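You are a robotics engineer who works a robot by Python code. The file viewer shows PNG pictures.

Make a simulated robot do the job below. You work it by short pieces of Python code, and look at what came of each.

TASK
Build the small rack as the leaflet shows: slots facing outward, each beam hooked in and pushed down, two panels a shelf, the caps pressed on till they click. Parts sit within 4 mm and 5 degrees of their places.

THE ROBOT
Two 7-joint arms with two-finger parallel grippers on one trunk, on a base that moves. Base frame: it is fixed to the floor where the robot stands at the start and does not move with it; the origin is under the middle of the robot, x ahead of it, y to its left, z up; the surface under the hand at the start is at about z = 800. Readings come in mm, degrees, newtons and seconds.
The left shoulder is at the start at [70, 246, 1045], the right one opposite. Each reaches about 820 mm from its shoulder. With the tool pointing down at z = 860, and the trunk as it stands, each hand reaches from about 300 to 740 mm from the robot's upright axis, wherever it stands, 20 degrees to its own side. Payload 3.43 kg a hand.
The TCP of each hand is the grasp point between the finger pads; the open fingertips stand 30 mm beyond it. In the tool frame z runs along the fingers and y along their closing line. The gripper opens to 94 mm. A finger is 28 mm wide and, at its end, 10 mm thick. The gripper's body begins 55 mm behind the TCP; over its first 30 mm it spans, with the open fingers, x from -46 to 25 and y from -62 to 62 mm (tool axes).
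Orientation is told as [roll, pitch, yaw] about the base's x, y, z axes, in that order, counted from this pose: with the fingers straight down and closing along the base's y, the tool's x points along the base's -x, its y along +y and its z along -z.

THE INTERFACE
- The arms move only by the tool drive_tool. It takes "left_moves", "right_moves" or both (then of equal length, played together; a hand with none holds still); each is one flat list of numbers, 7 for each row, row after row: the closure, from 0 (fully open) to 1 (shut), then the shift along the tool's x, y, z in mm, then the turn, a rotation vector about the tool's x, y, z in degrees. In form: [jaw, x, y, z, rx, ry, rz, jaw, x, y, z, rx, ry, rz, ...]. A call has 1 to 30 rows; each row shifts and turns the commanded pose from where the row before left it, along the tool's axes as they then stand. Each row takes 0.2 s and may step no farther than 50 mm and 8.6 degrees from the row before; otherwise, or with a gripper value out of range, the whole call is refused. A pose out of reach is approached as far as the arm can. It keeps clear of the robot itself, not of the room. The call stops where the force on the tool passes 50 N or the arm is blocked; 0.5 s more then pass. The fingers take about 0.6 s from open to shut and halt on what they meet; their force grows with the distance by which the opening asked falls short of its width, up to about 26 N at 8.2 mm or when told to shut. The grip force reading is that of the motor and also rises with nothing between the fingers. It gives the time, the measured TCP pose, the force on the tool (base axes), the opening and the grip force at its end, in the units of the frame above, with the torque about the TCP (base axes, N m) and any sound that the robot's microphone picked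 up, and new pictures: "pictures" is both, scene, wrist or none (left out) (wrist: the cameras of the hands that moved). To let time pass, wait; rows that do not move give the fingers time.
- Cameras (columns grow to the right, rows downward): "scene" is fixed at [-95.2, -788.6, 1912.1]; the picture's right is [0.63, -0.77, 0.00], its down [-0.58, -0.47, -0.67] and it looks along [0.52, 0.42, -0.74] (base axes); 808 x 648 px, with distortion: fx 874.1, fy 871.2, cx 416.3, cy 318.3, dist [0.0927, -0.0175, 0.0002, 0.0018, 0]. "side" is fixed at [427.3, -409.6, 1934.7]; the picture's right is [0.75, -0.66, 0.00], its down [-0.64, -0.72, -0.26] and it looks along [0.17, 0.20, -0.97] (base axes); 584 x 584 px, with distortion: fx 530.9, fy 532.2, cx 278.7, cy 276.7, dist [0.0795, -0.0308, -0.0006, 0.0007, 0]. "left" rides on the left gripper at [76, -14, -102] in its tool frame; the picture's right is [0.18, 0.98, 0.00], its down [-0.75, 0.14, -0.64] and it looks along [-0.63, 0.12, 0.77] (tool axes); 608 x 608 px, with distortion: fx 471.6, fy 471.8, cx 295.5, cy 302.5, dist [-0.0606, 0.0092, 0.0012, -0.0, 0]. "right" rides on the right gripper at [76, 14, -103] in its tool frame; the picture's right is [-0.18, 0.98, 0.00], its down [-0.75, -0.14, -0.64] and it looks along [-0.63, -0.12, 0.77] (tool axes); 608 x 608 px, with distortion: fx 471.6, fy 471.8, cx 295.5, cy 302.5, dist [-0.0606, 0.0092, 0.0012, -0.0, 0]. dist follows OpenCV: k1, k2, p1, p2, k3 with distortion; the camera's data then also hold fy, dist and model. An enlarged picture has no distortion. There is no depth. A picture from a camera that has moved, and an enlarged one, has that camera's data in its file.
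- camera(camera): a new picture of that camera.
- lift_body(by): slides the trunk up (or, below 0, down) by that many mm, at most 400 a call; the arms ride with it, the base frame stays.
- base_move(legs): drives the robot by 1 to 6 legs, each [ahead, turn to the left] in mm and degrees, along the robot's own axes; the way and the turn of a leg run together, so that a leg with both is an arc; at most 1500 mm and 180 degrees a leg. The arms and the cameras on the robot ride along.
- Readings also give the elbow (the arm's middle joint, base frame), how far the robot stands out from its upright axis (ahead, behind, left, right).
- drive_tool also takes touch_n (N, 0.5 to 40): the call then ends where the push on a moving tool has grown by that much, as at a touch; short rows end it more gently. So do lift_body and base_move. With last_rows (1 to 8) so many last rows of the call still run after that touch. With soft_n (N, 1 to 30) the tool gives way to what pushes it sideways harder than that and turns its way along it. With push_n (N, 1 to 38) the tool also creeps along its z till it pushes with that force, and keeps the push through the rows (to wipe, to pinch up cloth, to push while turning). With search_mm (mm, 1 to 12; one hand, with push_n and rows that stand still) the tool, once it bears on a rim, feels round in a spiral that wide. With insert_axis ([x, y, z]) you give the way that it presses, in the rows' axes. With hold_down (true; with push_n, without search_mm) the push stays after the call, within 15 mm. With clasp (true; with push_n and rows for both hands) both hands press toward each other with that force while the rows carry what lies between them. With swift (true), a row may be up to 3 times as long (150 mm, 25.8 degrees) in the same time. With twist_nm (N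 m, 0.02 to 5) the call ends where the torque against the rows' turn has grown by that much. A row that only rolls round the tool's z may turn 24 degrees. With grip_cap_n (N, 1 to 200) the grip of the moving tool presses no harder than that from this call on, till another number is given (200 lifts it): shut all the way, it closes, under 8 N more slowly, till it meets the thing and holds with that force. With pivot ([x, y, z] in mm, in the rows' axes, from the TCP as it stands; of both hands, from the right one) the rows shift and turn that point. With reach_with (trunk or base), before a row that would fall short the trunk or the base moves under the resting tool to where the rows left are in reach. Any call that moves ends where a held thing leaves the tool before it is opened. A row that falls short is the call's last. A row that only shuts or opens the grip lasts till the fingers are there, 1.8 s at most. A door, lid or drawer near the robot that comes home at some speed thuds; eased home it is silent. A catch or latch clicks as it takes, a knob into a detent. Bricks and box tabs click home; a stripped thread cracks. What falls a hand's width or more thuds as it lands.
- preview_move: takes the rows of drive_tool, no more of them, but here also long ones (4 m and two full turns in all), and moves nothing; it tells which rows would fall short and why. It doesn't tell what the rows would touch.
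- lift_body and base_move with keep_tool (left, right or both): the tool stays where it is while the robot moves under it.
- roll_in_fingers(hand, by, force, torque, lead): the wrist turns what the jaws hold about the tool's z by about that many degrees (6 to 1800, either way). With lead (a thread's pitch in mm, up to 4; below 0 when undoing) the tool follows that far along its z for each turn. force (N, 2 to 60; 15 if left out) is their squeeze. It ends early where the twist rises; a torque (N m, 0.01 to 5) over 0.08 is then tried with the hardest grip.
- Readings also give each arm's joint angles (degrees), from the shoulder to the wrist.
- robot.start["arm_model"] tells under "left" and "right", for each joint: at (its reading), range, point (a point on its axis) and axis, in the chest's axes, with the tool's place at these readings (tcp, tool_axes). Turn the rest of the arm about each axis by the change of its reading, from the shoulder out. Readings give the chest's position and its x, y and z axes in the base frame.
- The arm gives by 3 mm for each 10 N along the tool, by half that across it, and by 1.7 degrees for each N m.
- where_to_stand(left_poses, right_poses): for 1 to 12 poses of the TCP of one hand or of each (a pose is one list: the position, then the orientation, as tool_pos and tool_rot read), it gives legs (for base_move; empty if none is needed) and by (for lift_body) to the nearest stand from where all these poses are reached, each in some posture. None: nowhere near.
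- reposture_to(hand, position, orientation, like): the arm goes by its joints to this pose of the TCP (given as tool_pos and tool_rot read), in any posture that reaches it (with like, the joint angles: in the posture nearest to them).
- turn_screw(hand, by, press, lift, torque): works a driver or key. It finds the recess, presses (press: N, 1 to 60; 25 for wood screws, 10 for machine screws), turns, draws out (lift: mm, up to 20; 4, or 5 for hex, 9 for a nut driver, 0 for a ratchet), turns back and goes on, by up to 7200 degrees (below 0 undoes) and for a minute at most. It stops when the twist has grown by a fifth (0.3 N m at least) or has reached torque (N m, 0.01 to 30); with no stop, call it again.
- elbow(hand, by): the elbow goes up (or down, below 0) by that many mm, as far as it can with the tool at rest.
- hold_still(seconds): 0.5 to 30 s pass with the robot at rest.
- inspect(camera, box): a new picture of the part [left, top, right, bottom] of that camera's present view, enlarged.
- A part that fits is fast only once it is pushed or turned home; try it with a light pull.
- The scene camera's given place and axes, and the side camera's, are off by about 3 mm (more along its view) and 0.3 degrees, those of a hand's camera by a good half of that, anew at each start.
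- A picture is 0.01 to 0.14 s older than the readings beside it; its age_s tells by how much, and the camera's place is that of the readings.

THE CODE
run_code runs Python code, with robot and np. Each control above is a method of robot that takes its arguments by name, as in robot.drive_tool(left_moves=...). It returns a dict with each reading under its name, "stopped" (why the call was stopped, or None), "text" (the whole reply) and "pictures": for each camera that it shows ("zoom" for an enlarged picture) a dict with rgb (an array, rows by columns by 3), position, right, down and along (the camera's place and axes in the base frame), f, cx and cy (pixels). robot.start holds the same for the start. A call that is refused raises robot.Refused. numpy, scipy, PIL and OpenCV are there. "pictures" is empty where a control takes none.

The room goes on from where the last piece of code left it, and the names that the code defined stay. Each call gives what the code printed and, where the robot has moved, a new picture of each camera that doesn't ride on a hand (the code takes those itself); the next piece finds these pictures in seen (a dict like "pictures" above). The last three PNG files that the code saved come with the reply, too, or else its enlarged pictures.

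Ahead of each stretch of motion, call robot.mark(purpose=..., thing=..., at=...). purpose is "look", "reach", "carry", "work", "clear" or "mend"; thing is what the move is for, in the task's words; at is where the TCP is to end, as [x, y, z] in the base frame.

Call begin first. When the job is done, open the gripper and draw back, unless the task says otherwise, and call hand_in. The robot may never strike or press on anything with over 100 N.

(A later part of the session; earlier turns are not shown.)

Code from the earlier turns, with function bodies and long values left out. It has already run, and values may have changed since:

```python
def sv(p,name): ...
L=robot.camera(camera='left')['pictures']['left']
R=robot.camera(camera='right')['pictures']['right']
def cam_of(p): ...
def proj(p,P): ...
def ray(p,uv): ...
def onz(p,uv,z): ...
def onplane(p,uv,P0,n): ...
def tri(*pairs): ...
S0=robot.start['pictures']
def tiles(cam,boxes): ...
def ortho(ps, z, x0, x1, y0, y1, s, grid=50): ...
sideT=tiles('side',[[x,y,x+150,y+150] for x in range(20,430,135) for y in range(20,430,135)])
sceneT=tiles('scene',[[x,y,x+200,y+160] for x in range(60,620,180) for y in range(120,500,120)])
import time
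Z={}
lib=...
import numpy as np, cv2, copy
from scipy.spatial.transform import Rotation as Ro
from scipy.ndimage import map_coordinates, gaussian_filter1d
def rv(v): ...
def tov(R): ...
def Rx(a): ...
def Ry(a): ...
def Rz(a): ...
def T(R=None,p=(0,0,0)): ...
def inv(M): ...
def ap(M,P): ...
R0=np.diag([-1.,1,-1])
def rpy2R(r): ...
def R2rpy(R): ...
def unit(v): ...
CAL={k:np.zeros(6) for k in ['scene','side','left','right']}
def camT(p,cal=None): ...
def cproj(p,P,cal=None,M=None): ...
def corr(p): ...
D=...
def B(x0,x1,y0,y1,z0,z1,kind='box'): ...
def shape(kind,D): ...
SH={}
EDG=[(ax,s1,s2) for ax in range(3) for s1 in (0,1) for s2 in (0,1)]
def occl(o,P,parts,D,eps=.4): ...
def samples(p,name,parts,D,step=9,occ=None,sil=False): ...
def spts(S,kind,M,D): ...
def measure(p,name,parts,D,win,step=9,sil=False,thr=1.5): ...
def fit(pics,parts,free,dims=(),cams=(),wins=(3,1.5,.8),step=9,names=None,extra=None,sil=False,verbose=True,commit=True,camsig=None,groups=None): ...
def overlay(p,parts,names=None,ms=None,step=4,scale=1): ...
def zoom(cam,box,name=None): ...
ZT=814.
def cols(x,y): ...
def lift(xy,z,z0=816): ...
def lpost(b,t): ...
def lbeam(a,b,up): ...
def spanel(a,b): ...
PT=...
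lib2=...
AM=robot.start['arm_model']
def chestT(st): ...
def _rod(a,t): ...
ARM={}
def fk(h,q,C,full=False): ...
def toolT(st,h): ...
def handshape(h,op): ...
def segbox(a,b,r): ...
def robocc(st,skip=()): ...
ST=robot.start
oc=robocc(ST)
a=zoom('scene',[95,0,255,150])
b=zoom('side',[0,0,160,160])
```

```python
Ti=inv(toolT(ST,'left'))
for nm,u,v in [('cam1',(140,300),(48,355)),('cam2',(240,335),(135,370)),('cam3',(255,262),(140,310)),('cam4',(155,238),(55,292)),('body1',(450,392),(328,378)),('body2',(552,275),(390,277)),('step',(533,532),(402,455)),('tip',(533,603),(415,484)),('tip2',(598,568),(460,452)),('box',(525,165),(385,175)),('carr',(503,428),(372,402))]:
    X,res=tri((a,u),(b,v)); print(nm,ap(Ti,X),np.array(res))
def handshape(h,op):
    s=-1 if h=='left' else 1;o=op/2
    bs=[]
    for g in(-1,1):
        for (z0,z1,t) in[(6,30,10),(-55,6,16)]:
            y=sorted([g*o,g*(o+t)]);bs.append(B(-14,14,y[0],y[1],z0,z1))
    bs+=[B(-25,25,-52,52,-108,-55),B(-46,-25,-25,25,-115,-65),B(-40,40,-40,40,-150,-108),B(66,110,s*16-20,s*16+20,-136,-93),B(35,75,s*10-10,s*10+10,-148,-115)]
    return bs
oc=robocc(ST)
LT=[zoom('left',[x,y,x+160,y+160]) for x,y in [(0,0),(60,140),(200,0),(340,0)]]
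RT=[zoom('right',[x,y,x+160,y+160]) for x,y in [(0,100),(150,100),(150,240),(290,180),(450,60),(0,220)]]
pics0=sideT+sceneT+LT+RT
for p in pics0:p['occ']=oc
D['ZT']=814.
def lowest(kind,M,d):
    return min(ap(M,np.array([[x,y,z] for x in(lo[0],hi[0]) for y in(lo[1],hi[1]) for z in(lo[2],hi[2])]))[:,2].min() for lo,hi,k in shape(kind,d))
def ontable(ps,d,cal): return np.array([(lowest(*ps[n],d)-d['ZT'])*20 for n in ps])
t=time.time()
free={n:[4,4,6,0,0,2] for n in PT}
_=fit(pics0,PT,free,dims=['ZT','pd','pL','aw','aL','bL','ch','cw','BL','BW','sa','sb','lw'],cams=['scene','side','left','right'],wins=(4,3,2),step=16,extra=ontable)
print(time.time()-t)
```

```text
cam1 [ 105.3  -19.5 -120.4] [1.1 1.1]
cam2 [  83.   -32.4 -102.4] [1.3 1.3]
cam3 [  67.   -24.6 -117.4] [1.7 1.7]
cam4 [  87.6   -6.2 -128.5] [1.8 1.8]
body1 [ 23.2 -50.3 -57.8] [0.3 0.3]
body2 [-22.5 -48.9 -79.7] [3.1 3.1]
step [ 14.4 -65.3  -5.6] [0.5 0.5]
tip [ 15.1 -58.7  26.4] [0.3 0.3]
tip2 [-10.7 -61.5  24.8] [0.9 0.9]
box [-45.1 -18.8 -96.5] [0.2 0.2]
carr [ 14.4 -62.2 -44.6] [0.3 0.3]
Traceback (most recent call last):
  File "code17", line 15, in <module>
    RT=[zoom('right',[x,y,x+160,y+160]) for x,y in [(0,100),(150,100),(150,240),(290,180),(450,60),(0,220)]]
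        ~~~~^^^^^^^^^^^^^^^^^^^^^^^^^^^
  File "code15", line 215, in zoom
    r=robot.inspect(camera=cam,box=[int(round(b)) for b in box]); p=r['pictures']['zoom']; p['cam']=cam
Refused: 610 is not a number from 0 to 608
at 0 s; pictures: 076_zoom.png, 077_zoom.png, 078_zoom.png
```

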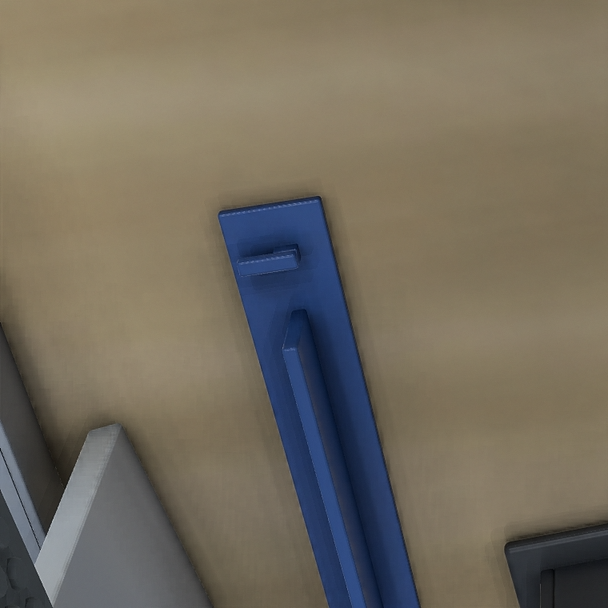

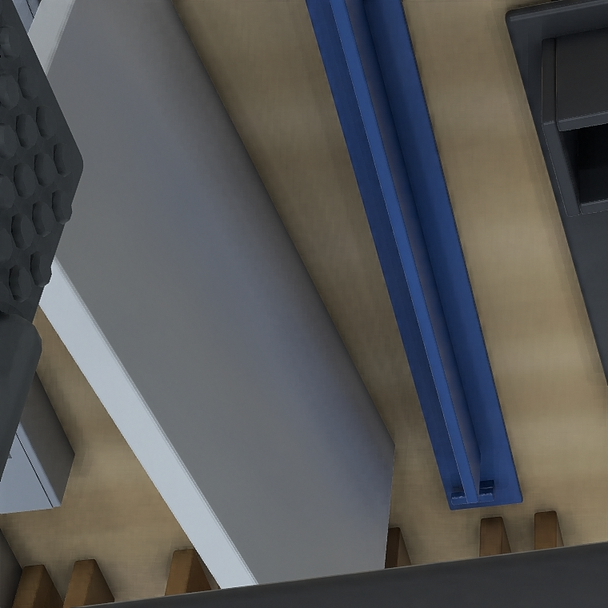

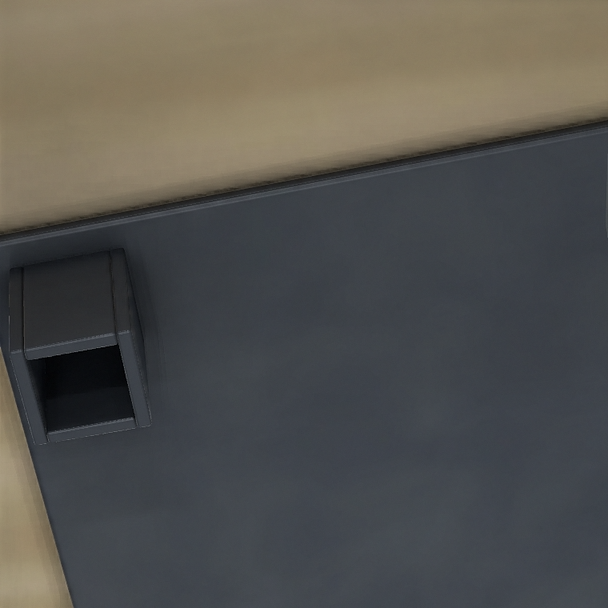

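```python
RT=[zoom('right',[x,y,x+160,y+160]) for x,y in [(0,100),(150,100),(150,240),(290,180),(448,60),(0,220)]]
pics0=sideT+sceneT+LT+RT
for p in pics0:p['occ']=oc
D['ZT']=814.
def lowest(kind,M,d):
    return min(ap(M,np.array([[x,y,z] for x in(lo[0],hi[0]) for y in(lo[1],hi[1]) for z in(lo[2],hi[2])]))[:,2].min() for lo,hi,k in shape(kind,d))
def ontable(ps,d,cal): return np.array([(lowest(*ps[n],d)-d['ZT'])*20 for n in ps])
t=time.time()
free={n:[4,4,6,0,0,2] for n in PT}
_=fit(pics0,PT,free,dims=['ZT','pd','pL','aw','aL','bL','ch','cw','BL','BW','sa','sb','lw'],cams=['scene','side','left','right'],wins=(4,2.5),step=20,extra=ontable)
print(time.time()-t)
sv(overlay(RT[1],PT),'a.png')
```

```text
base [ 709.4 -130.9  812.6] moved [-0.63  0.13 -1.44  0.25] sd [0.75 0.74 0.93 0.08]  scene:634/0.38 side:464/0.42 left:64/0.58 right:284/0.40
P1 [ 388.7 -386.2  824.4] moved [-1.05 -0.21 -1.61 -0.04] sd [0.77 0.73 0.93 0.08]  scene:541/0.30 side:253/0.25 right:136/0.19
P2 [ 387.  -444.3  824.4] moved [-1.3  -0.49 -1.61 -0.05] sd [0.8  0.74 0.93 0.08]  scene:457/0.13 side:280/0.21 right:244/0.25
P3 [ 886.7 -496.8  824.4] moved [ 0.38 -1.07 -1.61 -0.02] sd [0.85 0.87 0.93 0.08]  scene:504/0.42 side:252/0.23
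P4 [428.  347.3 824.4] moved [ 0.04  2.43 -1.62 -0.11] sd [1.06 0.81 0.93 0.08]  scene:310/0.17 side:259/0.17 right:6/0.32
B1 [469.3 174.5 815.5] moved [-0.68  1.96 -1.49 -0.16] sd [0.91 0.77 0.93 0.09]  scene:184/0.57 side:185/0.42 left:4/0.07 right:37/0.29
B2 [706.4  71.  815.5] moved [-0.13  1.51 -1.48 -0.16] sd [0.89 0.79 0.93 0.12]  side:7/0.20 left:264/0.53 right:6/0.15
B3 [ 922.9 -132.9  815.5] moved [ 1.18  0.63 -1.49  0.05] sd [0.79 0.89 0.93 0.09]  scene:273/0.32 side:202/0.38
B4 [ 594.5 -303.6  815.5] moved [-0.5  -0.06 -1.52 -0.17] sd [0.76 0.71 0.93 0.08]  scene:200/0.52 side:221/0.43 right:313/0.29
B5 [ 559.  -548.3  815.5] moved [-1.22 -1.56 -1.5  -0.06] sd [0.86 0.73 0.93 0.09]  scene:391/0.41 side:208/0.67 right:96/0.25
A1 [504.6 122.  874.4] moved [ 0.1   1.83 -1.64 -0.09] sd [0.86 0.77 0.93 0.1 ]  scene:35/0.12 side:122/0.12 left:53/0.10 right:37/0.11
A2 [663.1  42.8 874.4] moved [ 0.37  1.07 -1.65 -0.18] sd [0.84 0.74 0.93 0.13]  scene:21/0.11 side:81/0.10 left:117/0.24 right:18/0.60
A3 [768.9  24.8 874.4] moved [ 0.63  1.1  -1.64 -0.04] sd [0.84 0.79 0.93 0.11]  scene:92/0.14 side:113/0.11 left:4/0.28
A4 [ 604.1 -348.8  874.4] moved [ 0.25 -0.12 -1.63 -0.03] sd [0.78 0.71 0.93 0.09]  scene:174/0.12 side:105/0.13 right:89/0.26
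A5 [ 836.  -357.   874.4] moved [ 0.92 -0.29 -1.65 -0.13] sd [0.83 0.82 0.93 0.09]  scene:194/0.17 side:130/0.18
A6 [ 727.8 -599.2  874.4] moved [ 0.47 -1.67 -1.64 -0.1 ] sd [0.9  0.78 0.93 0.09]  scene:177/0.13 side:146/0.14 right:9/0.19
C1 [ 509.4 -494.5  812.5] moved [-1.01 -1.57 -1.49  1.84] sd [0.83 0.73 0.93 0.69]  scene:53/0.18 side:18/0.22 right:50/0.22
C2 [ 483.2 -578.4  812.5] moved [-1.11 -2.53 -1.49 -0.73] sd [0.9  0.77 0.93 1.03]  scene:32/0.26 side:12/0.27
C3 [ 831.4 -427.3  812.5] moved [ 1.54 -1.5  -1.49  2.04] sd [0.84 0.84 0.93 0.88]  scene:37/0.31 side:32/0.15
C4 [ 869.8 -543.1  812.5] moved [ 1.43 -1.76 -1.49 -0.94] sd [0.92 0.89 0.93 1.12]  scene:25/0.11 side:15/0.23
{'ZT': 812.52, 'pd': 23.74, 'pL': 310.14, 'aw': 123.68, 'aL': 220.64, 'bL': 303.9, 'ch': 15.31, 'cw': 30.06, 'BL': 330.3, 'BW': 250.05, 'sa': 140.38, 'sb': 100.23, 'lw': 22.09}
scene [-1.09  0.17 -7.88 -0.   -0.05  0.04]
side [ 2.03 -0.94 -2.44 -0.05 -0.12  0.04]
left [ 1.03  2.2  -0.41 -0.    0.13  0.01]
right [-0.71 -0.56 -2.23  0.35  0.04 -0.07]
15.159412145614624
at 0 s; pictures: a.png
```

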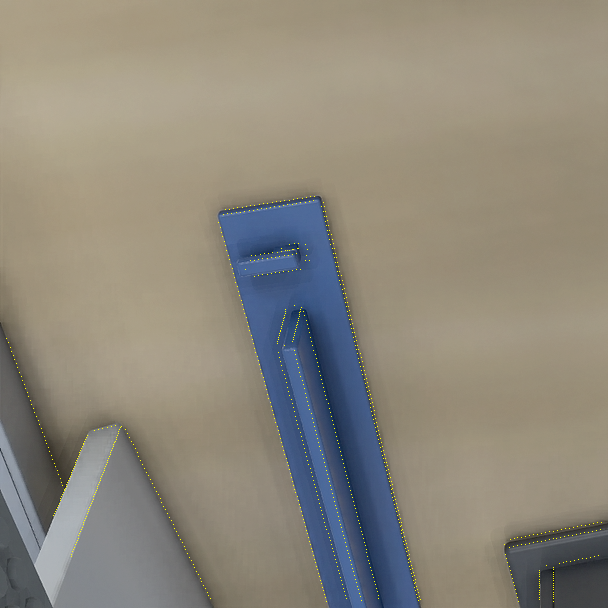

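```python
def zoomat(cam,P,size,base=None):
    b=base or (S0[cam] if cam in S0 else None)
    if b is None:
        b=robot.camera(camera=cam)['pictures'][cam]; b['cam']=cam
    h,w=b['rgb'].shape[:2];u,v=cproj(b,P)[0]
    dist=(np.array(P)-b['position'])@b['along']
    if dist<10 or not(0<=u<w and 0<=v<h): return None
    sx=max(size*b['f']/dist,w/6);sx=min(sx,w);sy=sx*h/w
    x0=np.clip(u-sx/2,0,w-sx);y0=np.clip(v-sy/2,0,h-sy)
    return zoom(cam,[x0,y0,x0+sx,y0+sy])
det=[]
for n,x in [('B4',1),('B4',-1),('B5',1),('B5',-1),('B1',1),('B1',-1),('B3',1),('B3',-1),('B2',1),('B2',-1)]:
    P=ap(PT[n][1],[x*135,0,0])
    for cam,b in [('side',None),('scene',None),('left',L),('right',R)]:
        p=zoomat(cam,P,60,b)
        if p is not None: p['occ']=oc;p['tag']=(n,x,cam);det.append(p)
print([p['tag'] for p in det])
def crop(p,P,size,out=300,parts=None):
    im=overlay(p,parts,step=5) if parts else (255*(p['rgb']/255.)**.6).astype(np.uint8)
    u,v=cproj(p,P)[0];s=size/2*p['f']/((np.array(P)-p['position'])@p['along'])
    M=np.array([[out/2/s,0,out/2-u*out/2/s],[0,out/2/s,out/2-v*out/2/s]]);return cv2.warpAffine(im,M,(out,out),flags=cv2.INTER_LINEAR)
def sheet(ims,nc):
    ims=list(ims)
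    while len(ims)%nc: ims.append(np.zeros_like(ims[0]))
    return np.vstack([np.hstack(ims[i:i+nc]) for i in range(0,len(ims),nc)])
ims=[]
for p in det:
    if p['tag'][0] in('B1','B3'):
        im=crop(p,ap(PT[p['tag'][0]][1],[p['tag'][1]*137,-3,0]),50,380,PT);cv2.putText(im,str(p['tag']),(5,15),0,.5,(255,255,255));ims.append(im)
sv(sheet(ims,4),'a.png')
```

```text
[('B4', 1, 'side'), ('B4', 1, 'scene'), ('B4', 1, 'right'), ('B4', -1, 'side'), ('B4', -1, 'scene'), ('B4', -1, 'right'), ('B5', 1, 'side'), ('B5', 1, 'scene'), ('B5', -1, 'side'), ('B5', -1, 'scene'), ('B5', -1, 'right'), ('B1', 1, 'side'), ('B1', 1, 'scene'), ('B1', 1, 'right'), ('B1', -1, 'side'), ('B1', -1, 'scene'), ('B3', 1, 'side'), ('B3', 1, 'scene'), ('B3', 1, 'right'), ('B3', -1, 'side'), ('B3', -1, 'scene'), ('B3', -1, 'left'), ('B3', -1, 'right'), ('B2', 1, 'side'), ('B2', 1, 'scene'), ('B2', 1, 'left'), ('B2', -1, 'side'), ('B2', -1, 'scene'), ('B2', -1, 'left'), ('B2', -1, 'right')]
at 0 s; pictures: a.png
```

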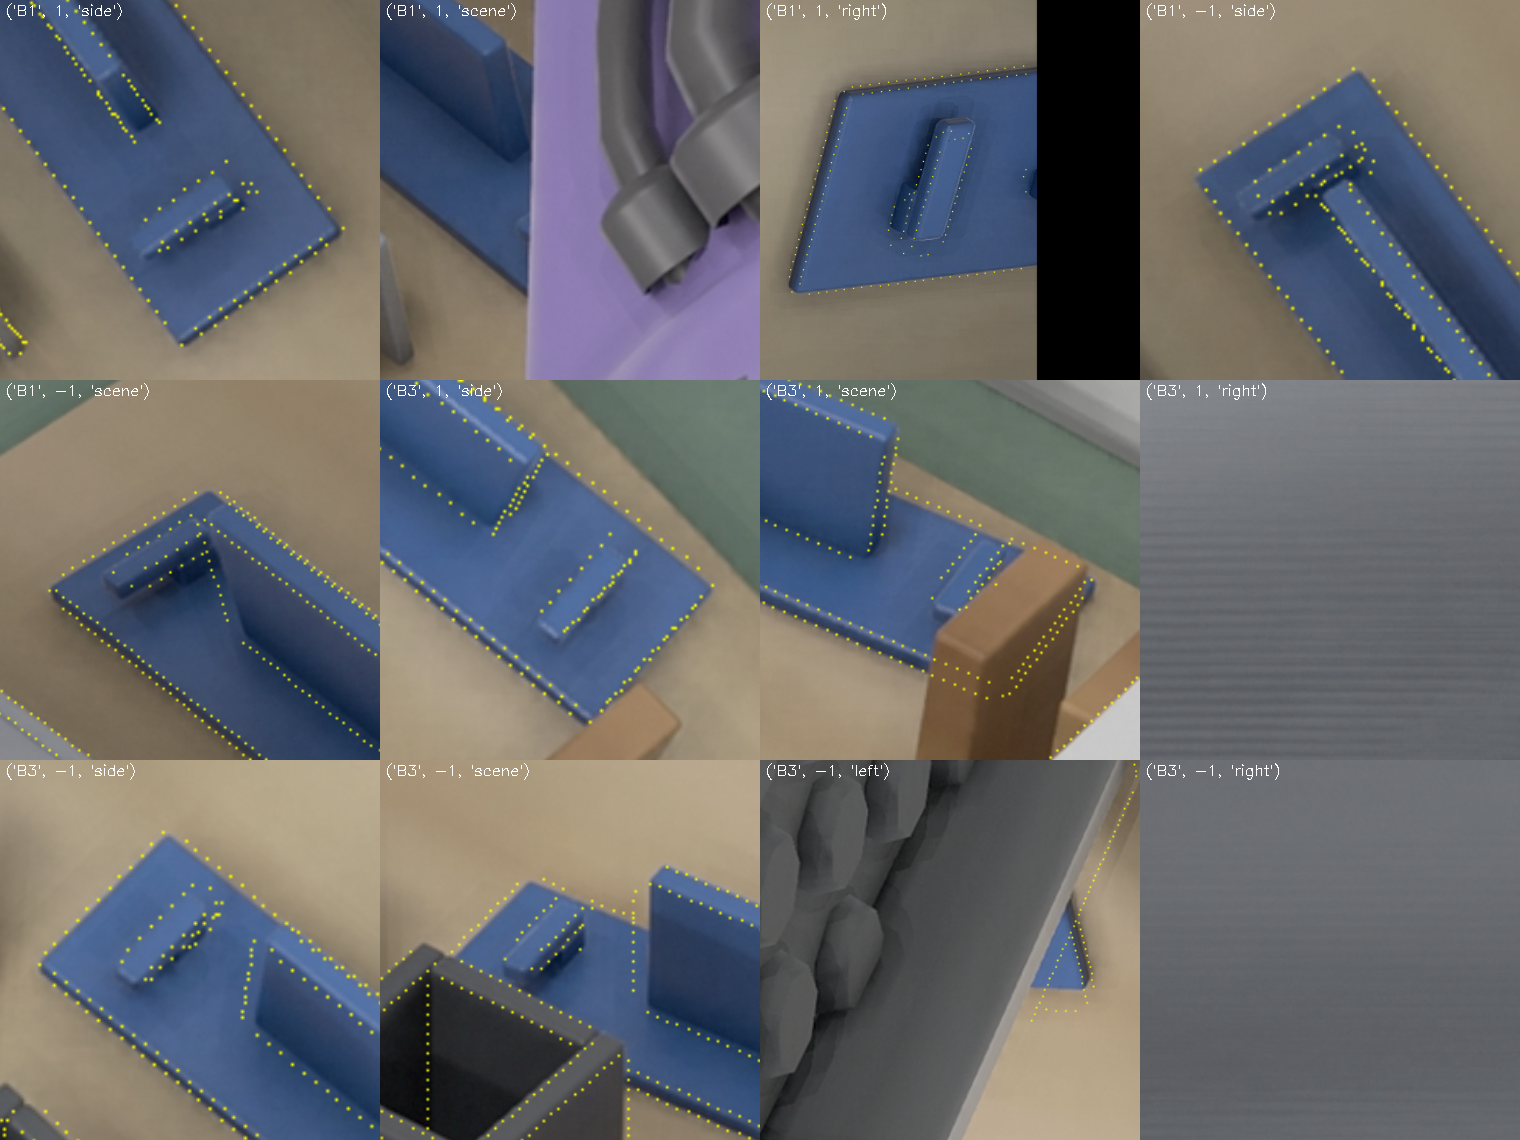

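```python
D.update(h1=5.,h2=-9.,h0=0.,hw=3.5,ll=250.,lz=.5,lt=3.5,bh=25.5,bt=2.5)
free={n:[2,2,3,0,0,1] for n in PT}
det2=[p for p in det if not(p['tag'][0]=='B3' and p['tag'][2] in('left','right'))]
_=fit(pics0+det2,PT,free,dims=list(D),cams=['scene','side','left','right'],wins=(2,1.2,.8),step=14,extra=ontable)
ims=[]
for p in det:
    if p['tag'] in [('B4',1,'right'),('B4',-1,'right'),('B4',1,'scene'),('B4',-1,'scene'),('B5',1,'scene'),('B5',-1,'scene'),('B2',1,'left'),('B2',-1,'left'),('B1',1,'right')]:
        im=crop(p,ap(PT[p['tag'][0]][1],[p['tag'][1]*137,-3,0]),44,480,PT);cv2.putText(im,str(p['tag']),(5,15),0,.5,(255,255,255));ims.append(im)
sv(sheet(ims,3),'a.png')
```

```text
base [ 708.8 -131.5  812.3] moved [-0.6  -0.59 -0.3  -0.06] sd [0.45 0.45 0.6  0.06]  scene:1632/0.14 side:1358/0.17 left:90/0.16 right:419/0.15
P1 [ 389.  -385.9  824.1] moved [ 0.26  0.32 -0.32 -0.03] sd [0.52 0.49 0.6  0.06]  scene:1115/0.05 side:624/0.10 right:192/0.10
P2 [ 387.2 -443.9  824.1] moved [ 0.26  0.42 -0.32 -0.02] sd [0.54 0.52 0.6  0.06]  scene:850/0.04 side:564/0.09 right:354/0.10
P3 [ 886.6 -496.8  824.1] moved [-0.1  -0.01 -0.32 -0.03] sd [0.61 0.58 0.6  0.06]  scene:1020/0.05 side:572/0.06
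P4 [428.8 347.  824.1] moved [ 0.81 -0.33 -0.32 -0.1 ] sd [0.74 0.79 0.6  0.06]  scene:919/0.06 side:845/0.10 right:17/0.08
B1 [469.7 174.1 814.6] moved [ 0.33 -0.36 -0.89 -0.03] sd [0.61 0.63 0.61 0.06]  scene:472/0.08 side:646/0.18 left:5/0.10 right:117/0.06
B2 [706.8  71.1 814.6] moved [ 0.39  0.14 -0.9   0.13] sd [0.55 0.55 0.61 0.07]  side:32/0.11 left:773/0.10 right:4/0.15
B3 [ 922.6 -133.5  814.6] moved [-0.37 -0.62 -0.89 -0.06] sd [0.56 0.54 0.61 0.06]  scene:801/0.13 side:610/0.07 left:10/0.13
B4 [ 594.6 -303.7  814.6] moved [ 0.15 -0.15 -0.86 -0.01] sd [0.44 0.42 0.61 0.06]  scene:456/0.09 side:676/0.29 right:821/0.08
B5 [ 559.1 -547.4  814.6] moved [ 0.08  0.93 -0.88 -0.06] sd [0.53 0.54 0.61 0.06]  scene:1042/0.10 side:641/0.14 right:136/0.12
A1 [505.1 121.8 874.3] moved [ 0.46 -0.22 -0.01  0.01] sd [0.57 0.6  0.59 0.06]  scene:119/0.16 side:472/0.07 left:79/0.04 right:68/0.09
A2 [663.3  42.2 874.3] moved [ 0.27 -0.64 -0.01 -0.05] sd [0.52 0.52 0.59 0.09]  scene:81/0.13 side:320/0.11 left:231/0.12 right:23/0.14
A3 [768.8  24.2 874.3] moved [-0.14 -0.65 -0.01 -0.09] sd [0.53 0.53 0.59 0.07]  scene:415/0.16 side:437/0.10 left:20/0.18
A4 [ 603.9 -348.8  874.4] moved [-0.21  0.04 -0.02 -0.07] sd [0.46 0.44 0.59 0.06]  scene:509/0.06 side:279/0.10 right:175/0.17
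A5 [ 835.5 -357.   874.3] moved [-0.53 -0.02 -0.01 -0.04] sd [0.54 0.5  0.59 0.07]  scene:545/0.11 side:354/0.10
A6 [ 727.3 -598.6  874.4] moved [-0.48  0.54 -0.   -0.02] sd [0.57 0.59 0.59 0.07]  scene:450/0.07 side:335/0.10 right:28/0.19
C1 [ 509.5 -494.   812.3] moved [ 0.11  0.55 -0.23 -0.01] sd [0.52 0.53 0.6  0.53]  scene:82/0.08 side:48/0.13 right:77/0.09
C2 [ 483.2 -577.9  812.3] moved [ 0.07  0.5  -0.24 -0.46] sd [0.57 0.58 0.6  0.54]  scene:111/0.11 side:57/0.14
C3 [ 831.2 -427.1  812.3] moved [-0.27  0.18 -0.23  0.19] sd [0.56 0.54 0.6  0.64]  scene:62/0.08 side:47/0.18
C4 [ 869.5 -542.7  812.3] moved [-0.31  0.42 -0.24 -0.22] sd [0.64 0.63 0.6  0.76]  scene:44/0.09 side:21/0.09
{'pw': 23.75, 'pd': 23.58, 'pL': 310.0, 'pt': 2.28, 's0': 94.95, 'sp': 90.06, 'sl': 19.74, 'sw': 7.82, 'bL': 303.8, 'bh': 25.73, 'bt': 2.34, 'll': 249.4, 'lw': 22.14, 'lt': 3.65, 'lz': 0.99, 'hx': 140.08, 'hw': 3.69, 'hs': 6.62, 'ht': 0.38, 'h1': 4.84, 'h0': -0.87, 'h2': -9.67, 'aL': 220.19, 'aw': 124.14, 'at': 9.74, 'cw': 30.15, 'ch': 15.22, 'BL': 329.28, 'BW': 249.29, 'Bt': 5.05, 'sa': 140.12, 'sb': 100.04, 'so': 31.75, 'si': 24.6, 'sh': 40.56, 'ZT': 812.28}
scene [-1.    0.3  -5.74  0.   -0.05  0.06]
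side [ 1.53 -0.97 -0.77 -0.06 -0.09  0.08]
left [ 0.36  2.38 -1.22 -0.1   0.21 -0.12]
right [-1.01 -1.14 -1.4   0.31  0.07 -0.06]
at 0 s; pictures: a.png
```

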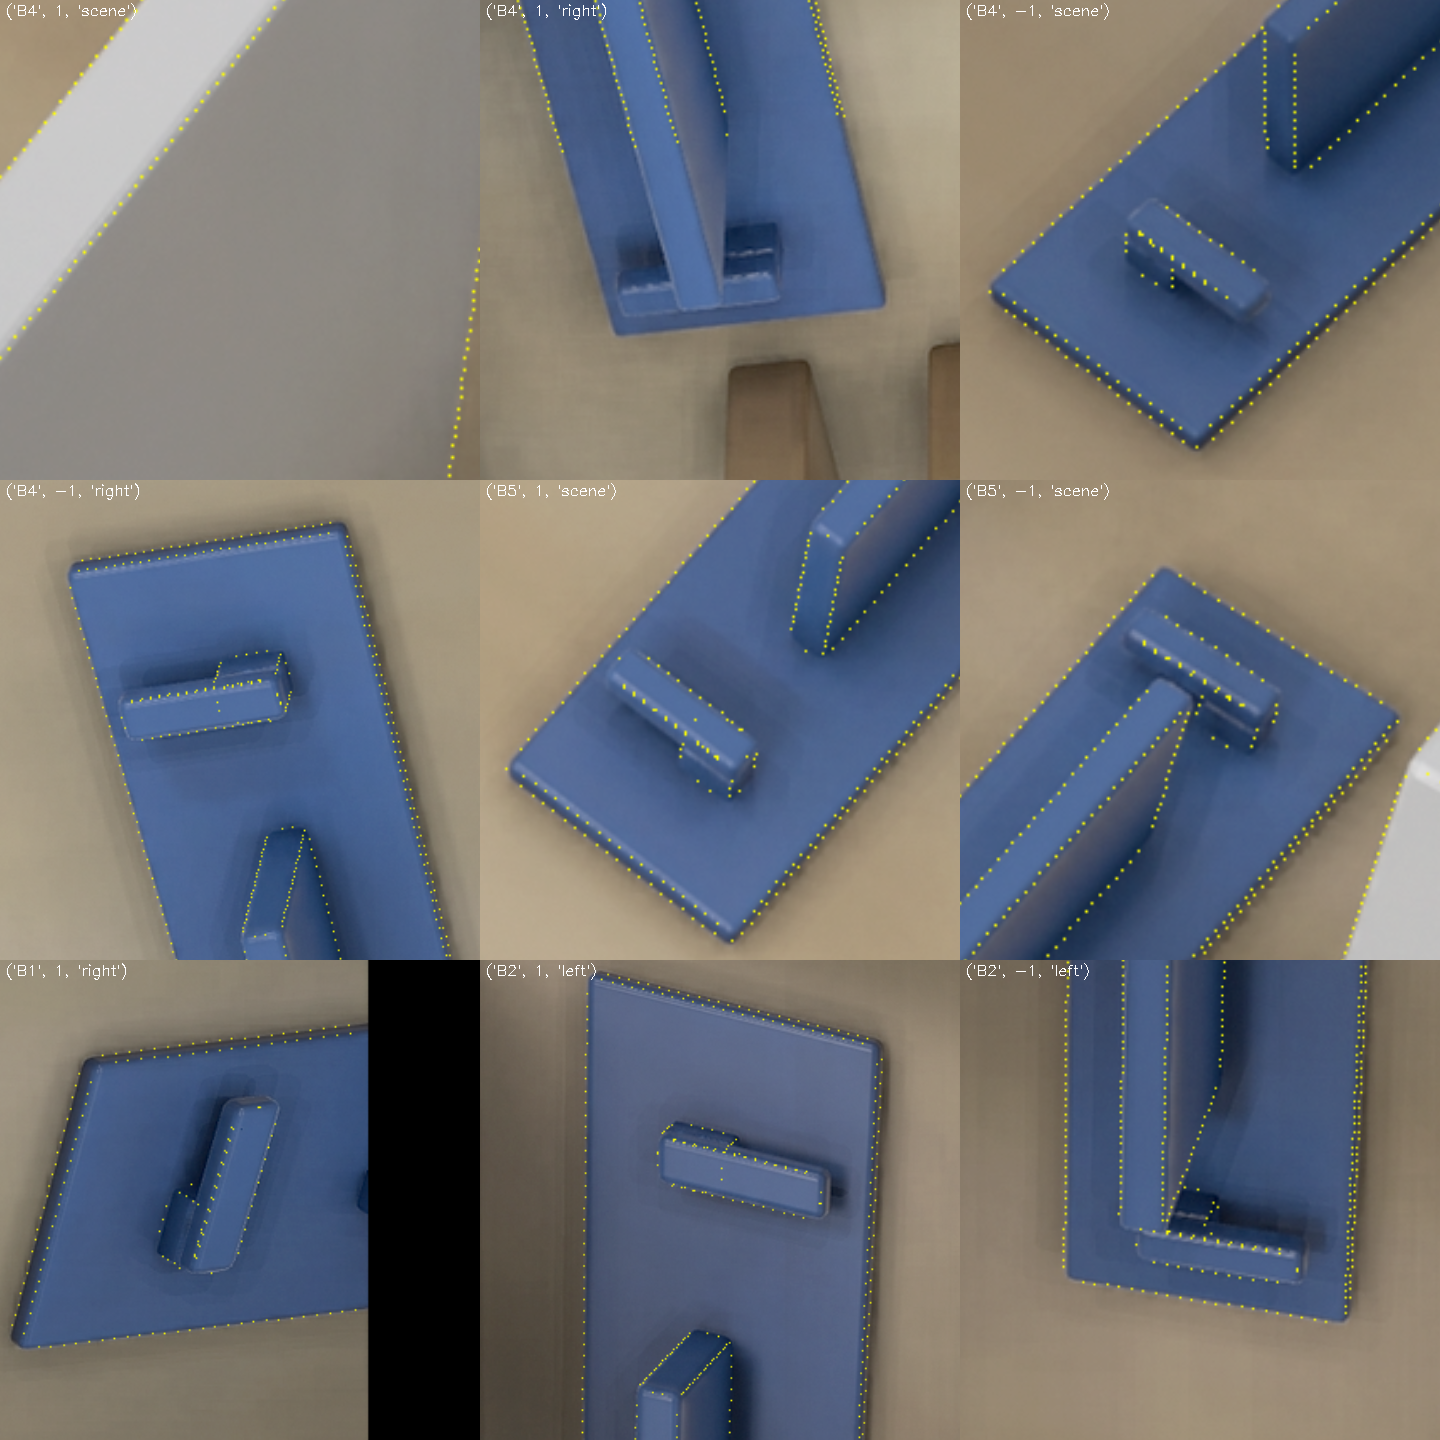

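```python
D.update(hs=4.3,ht=2.7)
sc,sd,Lc,Rc=corr(S0['scene']),corr(S0['side']),corr(L),corr(R)
print('leaflet top near',tri((sc,(155.5,130.5)),(Lc,(487,157))))
print('leaflet bottom far',tri((sd,(301,106.5)),(Lc,(173,358))))
print('leaflet bottom near',onz(sd,(157.5,212),814))
print('green corners',tri((sc,(778,360)),(sd,(553.5,338))),tri((sc,(79,265.5)),(sd,(35,163.5))),tri((sc,(555.5,643)),(sd,(333,542))))
print('wood corners',onz(sd,(530.5,331),812.3),onz(sd,(322.5,520),812.3),onz(sd,(47,170),812.3))
p=robot.preview_move(left_moves=[0,100,0,100,0,0,0, 0,0,0,50,30,0,0]); print(p)
p=robot.preview_move(left_moves=[0,-500,0,100,0,0,0]); print(p)
a=zoom('scene',[540,260,740,420],'a.png'); b=zoom('side',[0,170,200,370],'b.png'); c=zoom('scene',[0,250,250,500],'c.png')
```

```text
leaflet top near (array([ 524.6,  255. , 1081.3]), [np.float64(1.3097565405755003), np.float64(1.3097565405757299)])
leaflet bottom far (array([941.7,  95. , 821.5]), [np.float64(3.720049487701219), np.float64(3.72004948770134)])
leaflet bottom near [521.6 110.8 814. ]
green corners (array([ 976.4, -663.6,  796.7]), [np.float64(0.20167546189095917), np.float64(0.2016754618910087)]) (array([386.2, 391.1, 804.3]), [np.float64(0.9032371479294408), np.float64(0.903237147929448)]) (array([ 357.8, -644.1,  796. ]), [np.float64(1.1589287049523247), np.float64(1.158928704952322)])
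wood corners [ 944.8 -619.6  812.3] [ 370.1 -601.   812.3] [396.9 355.7 812.3]
{'stopped': None, 'text': 'every row is in reach', 'every row is in reach': '', 'pictures': {}}
{'stopped': None, 'text': 'left hand would fall short: row 1 (row 1: the arm is stretched; short by 422.0 mm and 0.0 degrees; no clear posture reaches the last pose from here; it does with the base 450.0 mm ahead and 0.0 to the left; with reach_with the robot looks for a place from which the rows are in reach)', 'left hand would fall short': 'row 1 (row 1: the arm is stretched; short by 422.0 mm and 0.0 degrees; no clear posture reaches the last pose from here; it does with the base 450.0 mm ahead and 0.0 to the left; with reach_with the robot looks for a place from which the rows are in reach)', 'pictures': {}}
at 0 s; pictures: scene, side, a.png, b.png, c.png
```

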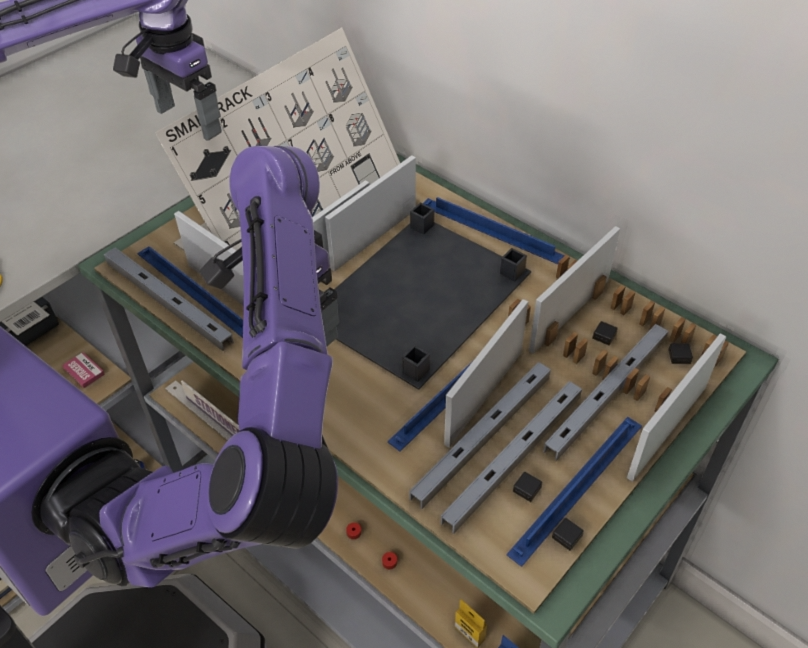

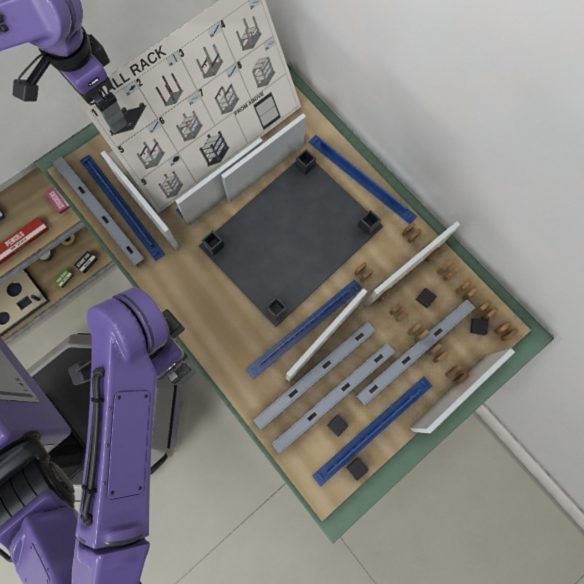

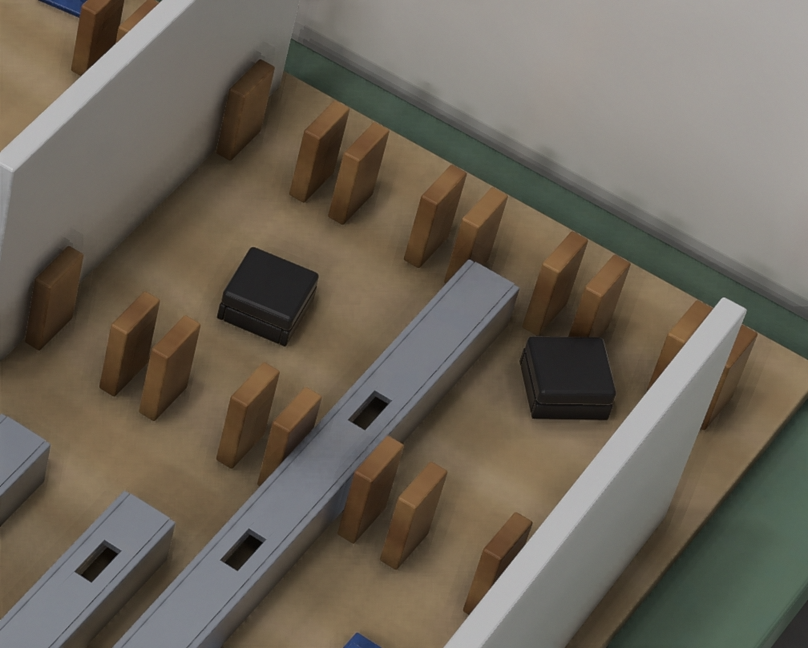

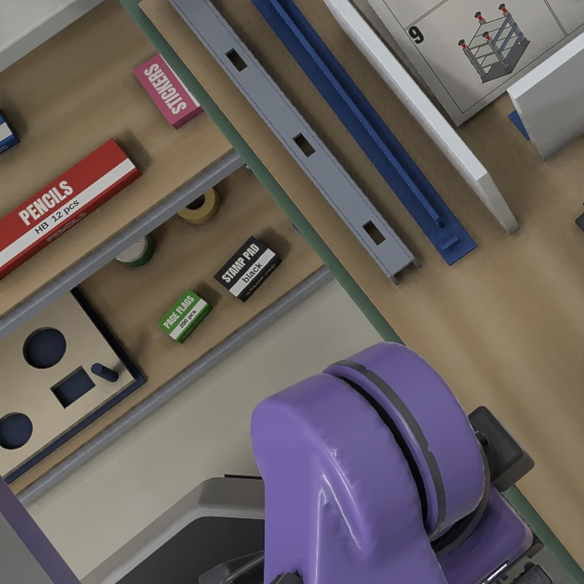

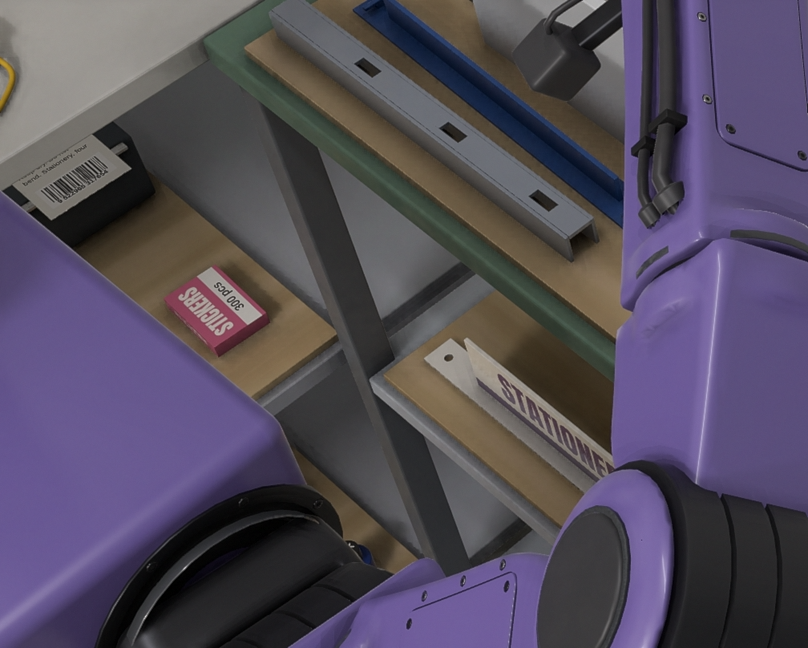

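```python
lib3=r'''
def rodv(a,t):
    K=np.array([[0,-a[2],a[1]],[a[2],0,-a[0]],[-a[1],a[0],0]]);t=np.asarray(t)[...,None,None]
    return np.eye(3)+np.sin(t)*K+(1-np.cos(t))*(K@K)
def ang1(a,u,v):
    up=u-(u@a)[...,None]*a;vp=v-(v@a)[...,None]*a
    return np.arctan2(np.cross(up,vp)@a,(up*vp).sum(-1))
def dec3(a1,a2,a3,R):
    v=R@a3;A=a1@a3-(a1@a2)*(a2@a3);Bc=a1@np.cross(a2,a3);Cc=v@a1-(a1@a2)*(a2@a3)
    r=np.hypot(A,Bc);ok=np.abs(Cc)<=r;ph=np.arctan2(Bc,A);ac=np.arccos(np.clip(Cc/r,-1,1));out=[]
    e=unit(np.cross(a3,[.3,.5,.8]))
    for s in(1,-1):
        t2=ph+s*ac;R2=rodv(a2,t2);t1=ang1(a1,R2@a3,v);R3=np.swapaxes(rodv(a1,t1)@R2,-1,-2)@R
        t3=ang1(a3,np.broadcast_to(e,v.shape),R3@e);out.append(np.stack([t1,t2,t3],-1))
    return np.stack(out,-2),ok
def wrap(a): return (a+180)%360-180
def ikall(h,Tt,C,psis):
    a=ARM[h];Tc=inv(C)@Tt;S=a['pt'][1];W0=a['pt'][5];E=a['pt'][3];ax=a['ax']
    W=ap(Tc@inv(a['tool']),W0);d=np.linalg.norm(W-S)
    u=W0-E;v=S-E;n=ax[3];up=u-n*(u@n);vp=v-n*(v@n);d2=d*d-((u-v)@n)**2
    c=(up@up+vp@vp-d2)/(2*np.linalg.norm(up)*np.linalg.norm(vp))
    if abs(c)>1:return None
    t0=ang1(n,up,vp);cands=[t0+np.arccos(c),t0-np.arccos(c)];qs=[wrap(a['at'][3]+np.degrees(t)) for t in cands];k=int(np.argmax(qs));t4=cands[k];q4=qs[k]
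    R4=_rod(n,t4);w=unit(E+R4@u-S);e=unit((E-S)-w*((E-S)@w));F0=np.stack([w,e,np.cross(w,e)],1)
    w1=unit(W-S);e1=unit(np.array([0,0,1.])-w1*w1[2]);sg=1 if h=='right' else -1
    F1=np.stack([w1,e1,np.cross(w1,e1)],1);Rs=rodv(w1,np.radians(psis)*sg)@(F1@F0.T)
    ts,ok1=dec3(ax[0],ax[1],ax[2],Rs);Rw=np.swapaxes(Rs@R4,-1,-2)@(Tc[:3,:3]@a['tool'][:3,:3].T)
    tw,ok2=dec3(ax[4],ax[5],ax[6],Rw);N=len(psis);Q=np.zeros((N,2,2,7))
    Q[...,:3]=wrap(np.degrees(ts)+a['at'][:3])[:,:,None,:];Q[...,3]=q4;Q[...,4:]=wrap(np.degrees(tw)+a['at'][4:])[:,None,:,:]
    Q=Q.reshape(N,4,7);mg=np.minimum(Q-a['lo'],a['hi']-Q).min(-1);mg[~(ok1&ok2)]=-99
    El=ap(C,S+Rs@(E-S))
    return Q,mg,El
def psi_of(h,q,C):
    Tt,Ms,axs,pts=fk(h,q,C,True);w=unit(pts[5]-pts[1]);e1=unit(np.array([0,0,1.])-w*w[2])
    return float(np.degrees(ang1(w,e1,pts[3]-pts[1])))*(1 if h=='right' else -1)
def armsph(h,q,C):
    Tt,Ms,axs,pts=fk(h,q,C,True);S,E,W=pts[1],pts[3],pts[5];o=[]
    for t in(0,.25,.5,.75):o.append([*(S+(E-S)*t),62])
    for s in(-1,1):o.append([*(E+axs[3]*25*s),58])
    f=-axs[4] if (axs[4]@(W-E))<0 else axs[4]
    for t,r in[(280,52),(235,50),(190,46),(150,45),(110,45),(70,45),(35,46),(0,46)]:o.append([*(W-f*t),r])
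    a6=axs[5] if axs[5]@f>0 else -axs[5]
    o.append([*(W+a6*22),50])
    o.append([*ap(Tt,[0,0,-160]),42])
    return np.array(o)
'''
open('lib3.py','w').write(lib3); exec(lib3)
C0=chestT(ST)
for h in('left','right'):
    q=ST[h+'_joint angles'];ps=psi_of(h,q,C0);Q,mg,El=ikall(h,fk(h,q,C0),C0,np.array([ps]));print(ps,Q[0],mg,El)
def drawsph(p,sp):
    im=np.ascontiguousarray(p['rgb']).copy()
    for s in sp:
        u=cproj(p,s[:3])[0];r=s[3]*p['f']/((s[:3]-p['position'])@p['along']);cv2.circle(im,(int(u[0]),int(u[1])),int(r),(255,255,0),1)
    return im
sp=np.vstack([armsph(h,ST[h+'_joint angles'],C0) for h in('left','right')])
Z['s_b']['cam']='side';sv(drawsph(Z['s_b'],sp),'a.png');sv(drawsph(S0['scene'],sp),'b.png')
```

```text
27.286508788793633 [[ -28.6  168.4 -150.2   64.4  118.4  115.7  162.2]
 [ -28.6  168.4 -150.2   64.4   15.4 -115.7   59.2]
 [ 151.4   11.6   29.8   64.4  118.4  115.7  162.2]
 [ 151.4   11.6   29.8   64.4   15.4 -115.7   59.2]] [[-21.4 -21.4   9.8  18.6]] [[ 229.3  290.1 1284.3]]
57.63361165084116 [[ -10.4  133.3 -133.3  111.   100.2  120.1 -173.9]
 [ -10.4  133.3 -133.3  111.     2.1 -120.1   88. ]
 [ 169.6   46.7   46.7  111.   100.2  120.1 -173.9]
 [ 169.6   46.7   46.7  111.     2.1 -120.1   88. ]] [[-1.9 13.7 -1.9  0.4]] [[ 128.2 -442.1 1252.1]]
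at 0 s; pictures: a.png, b.png
```

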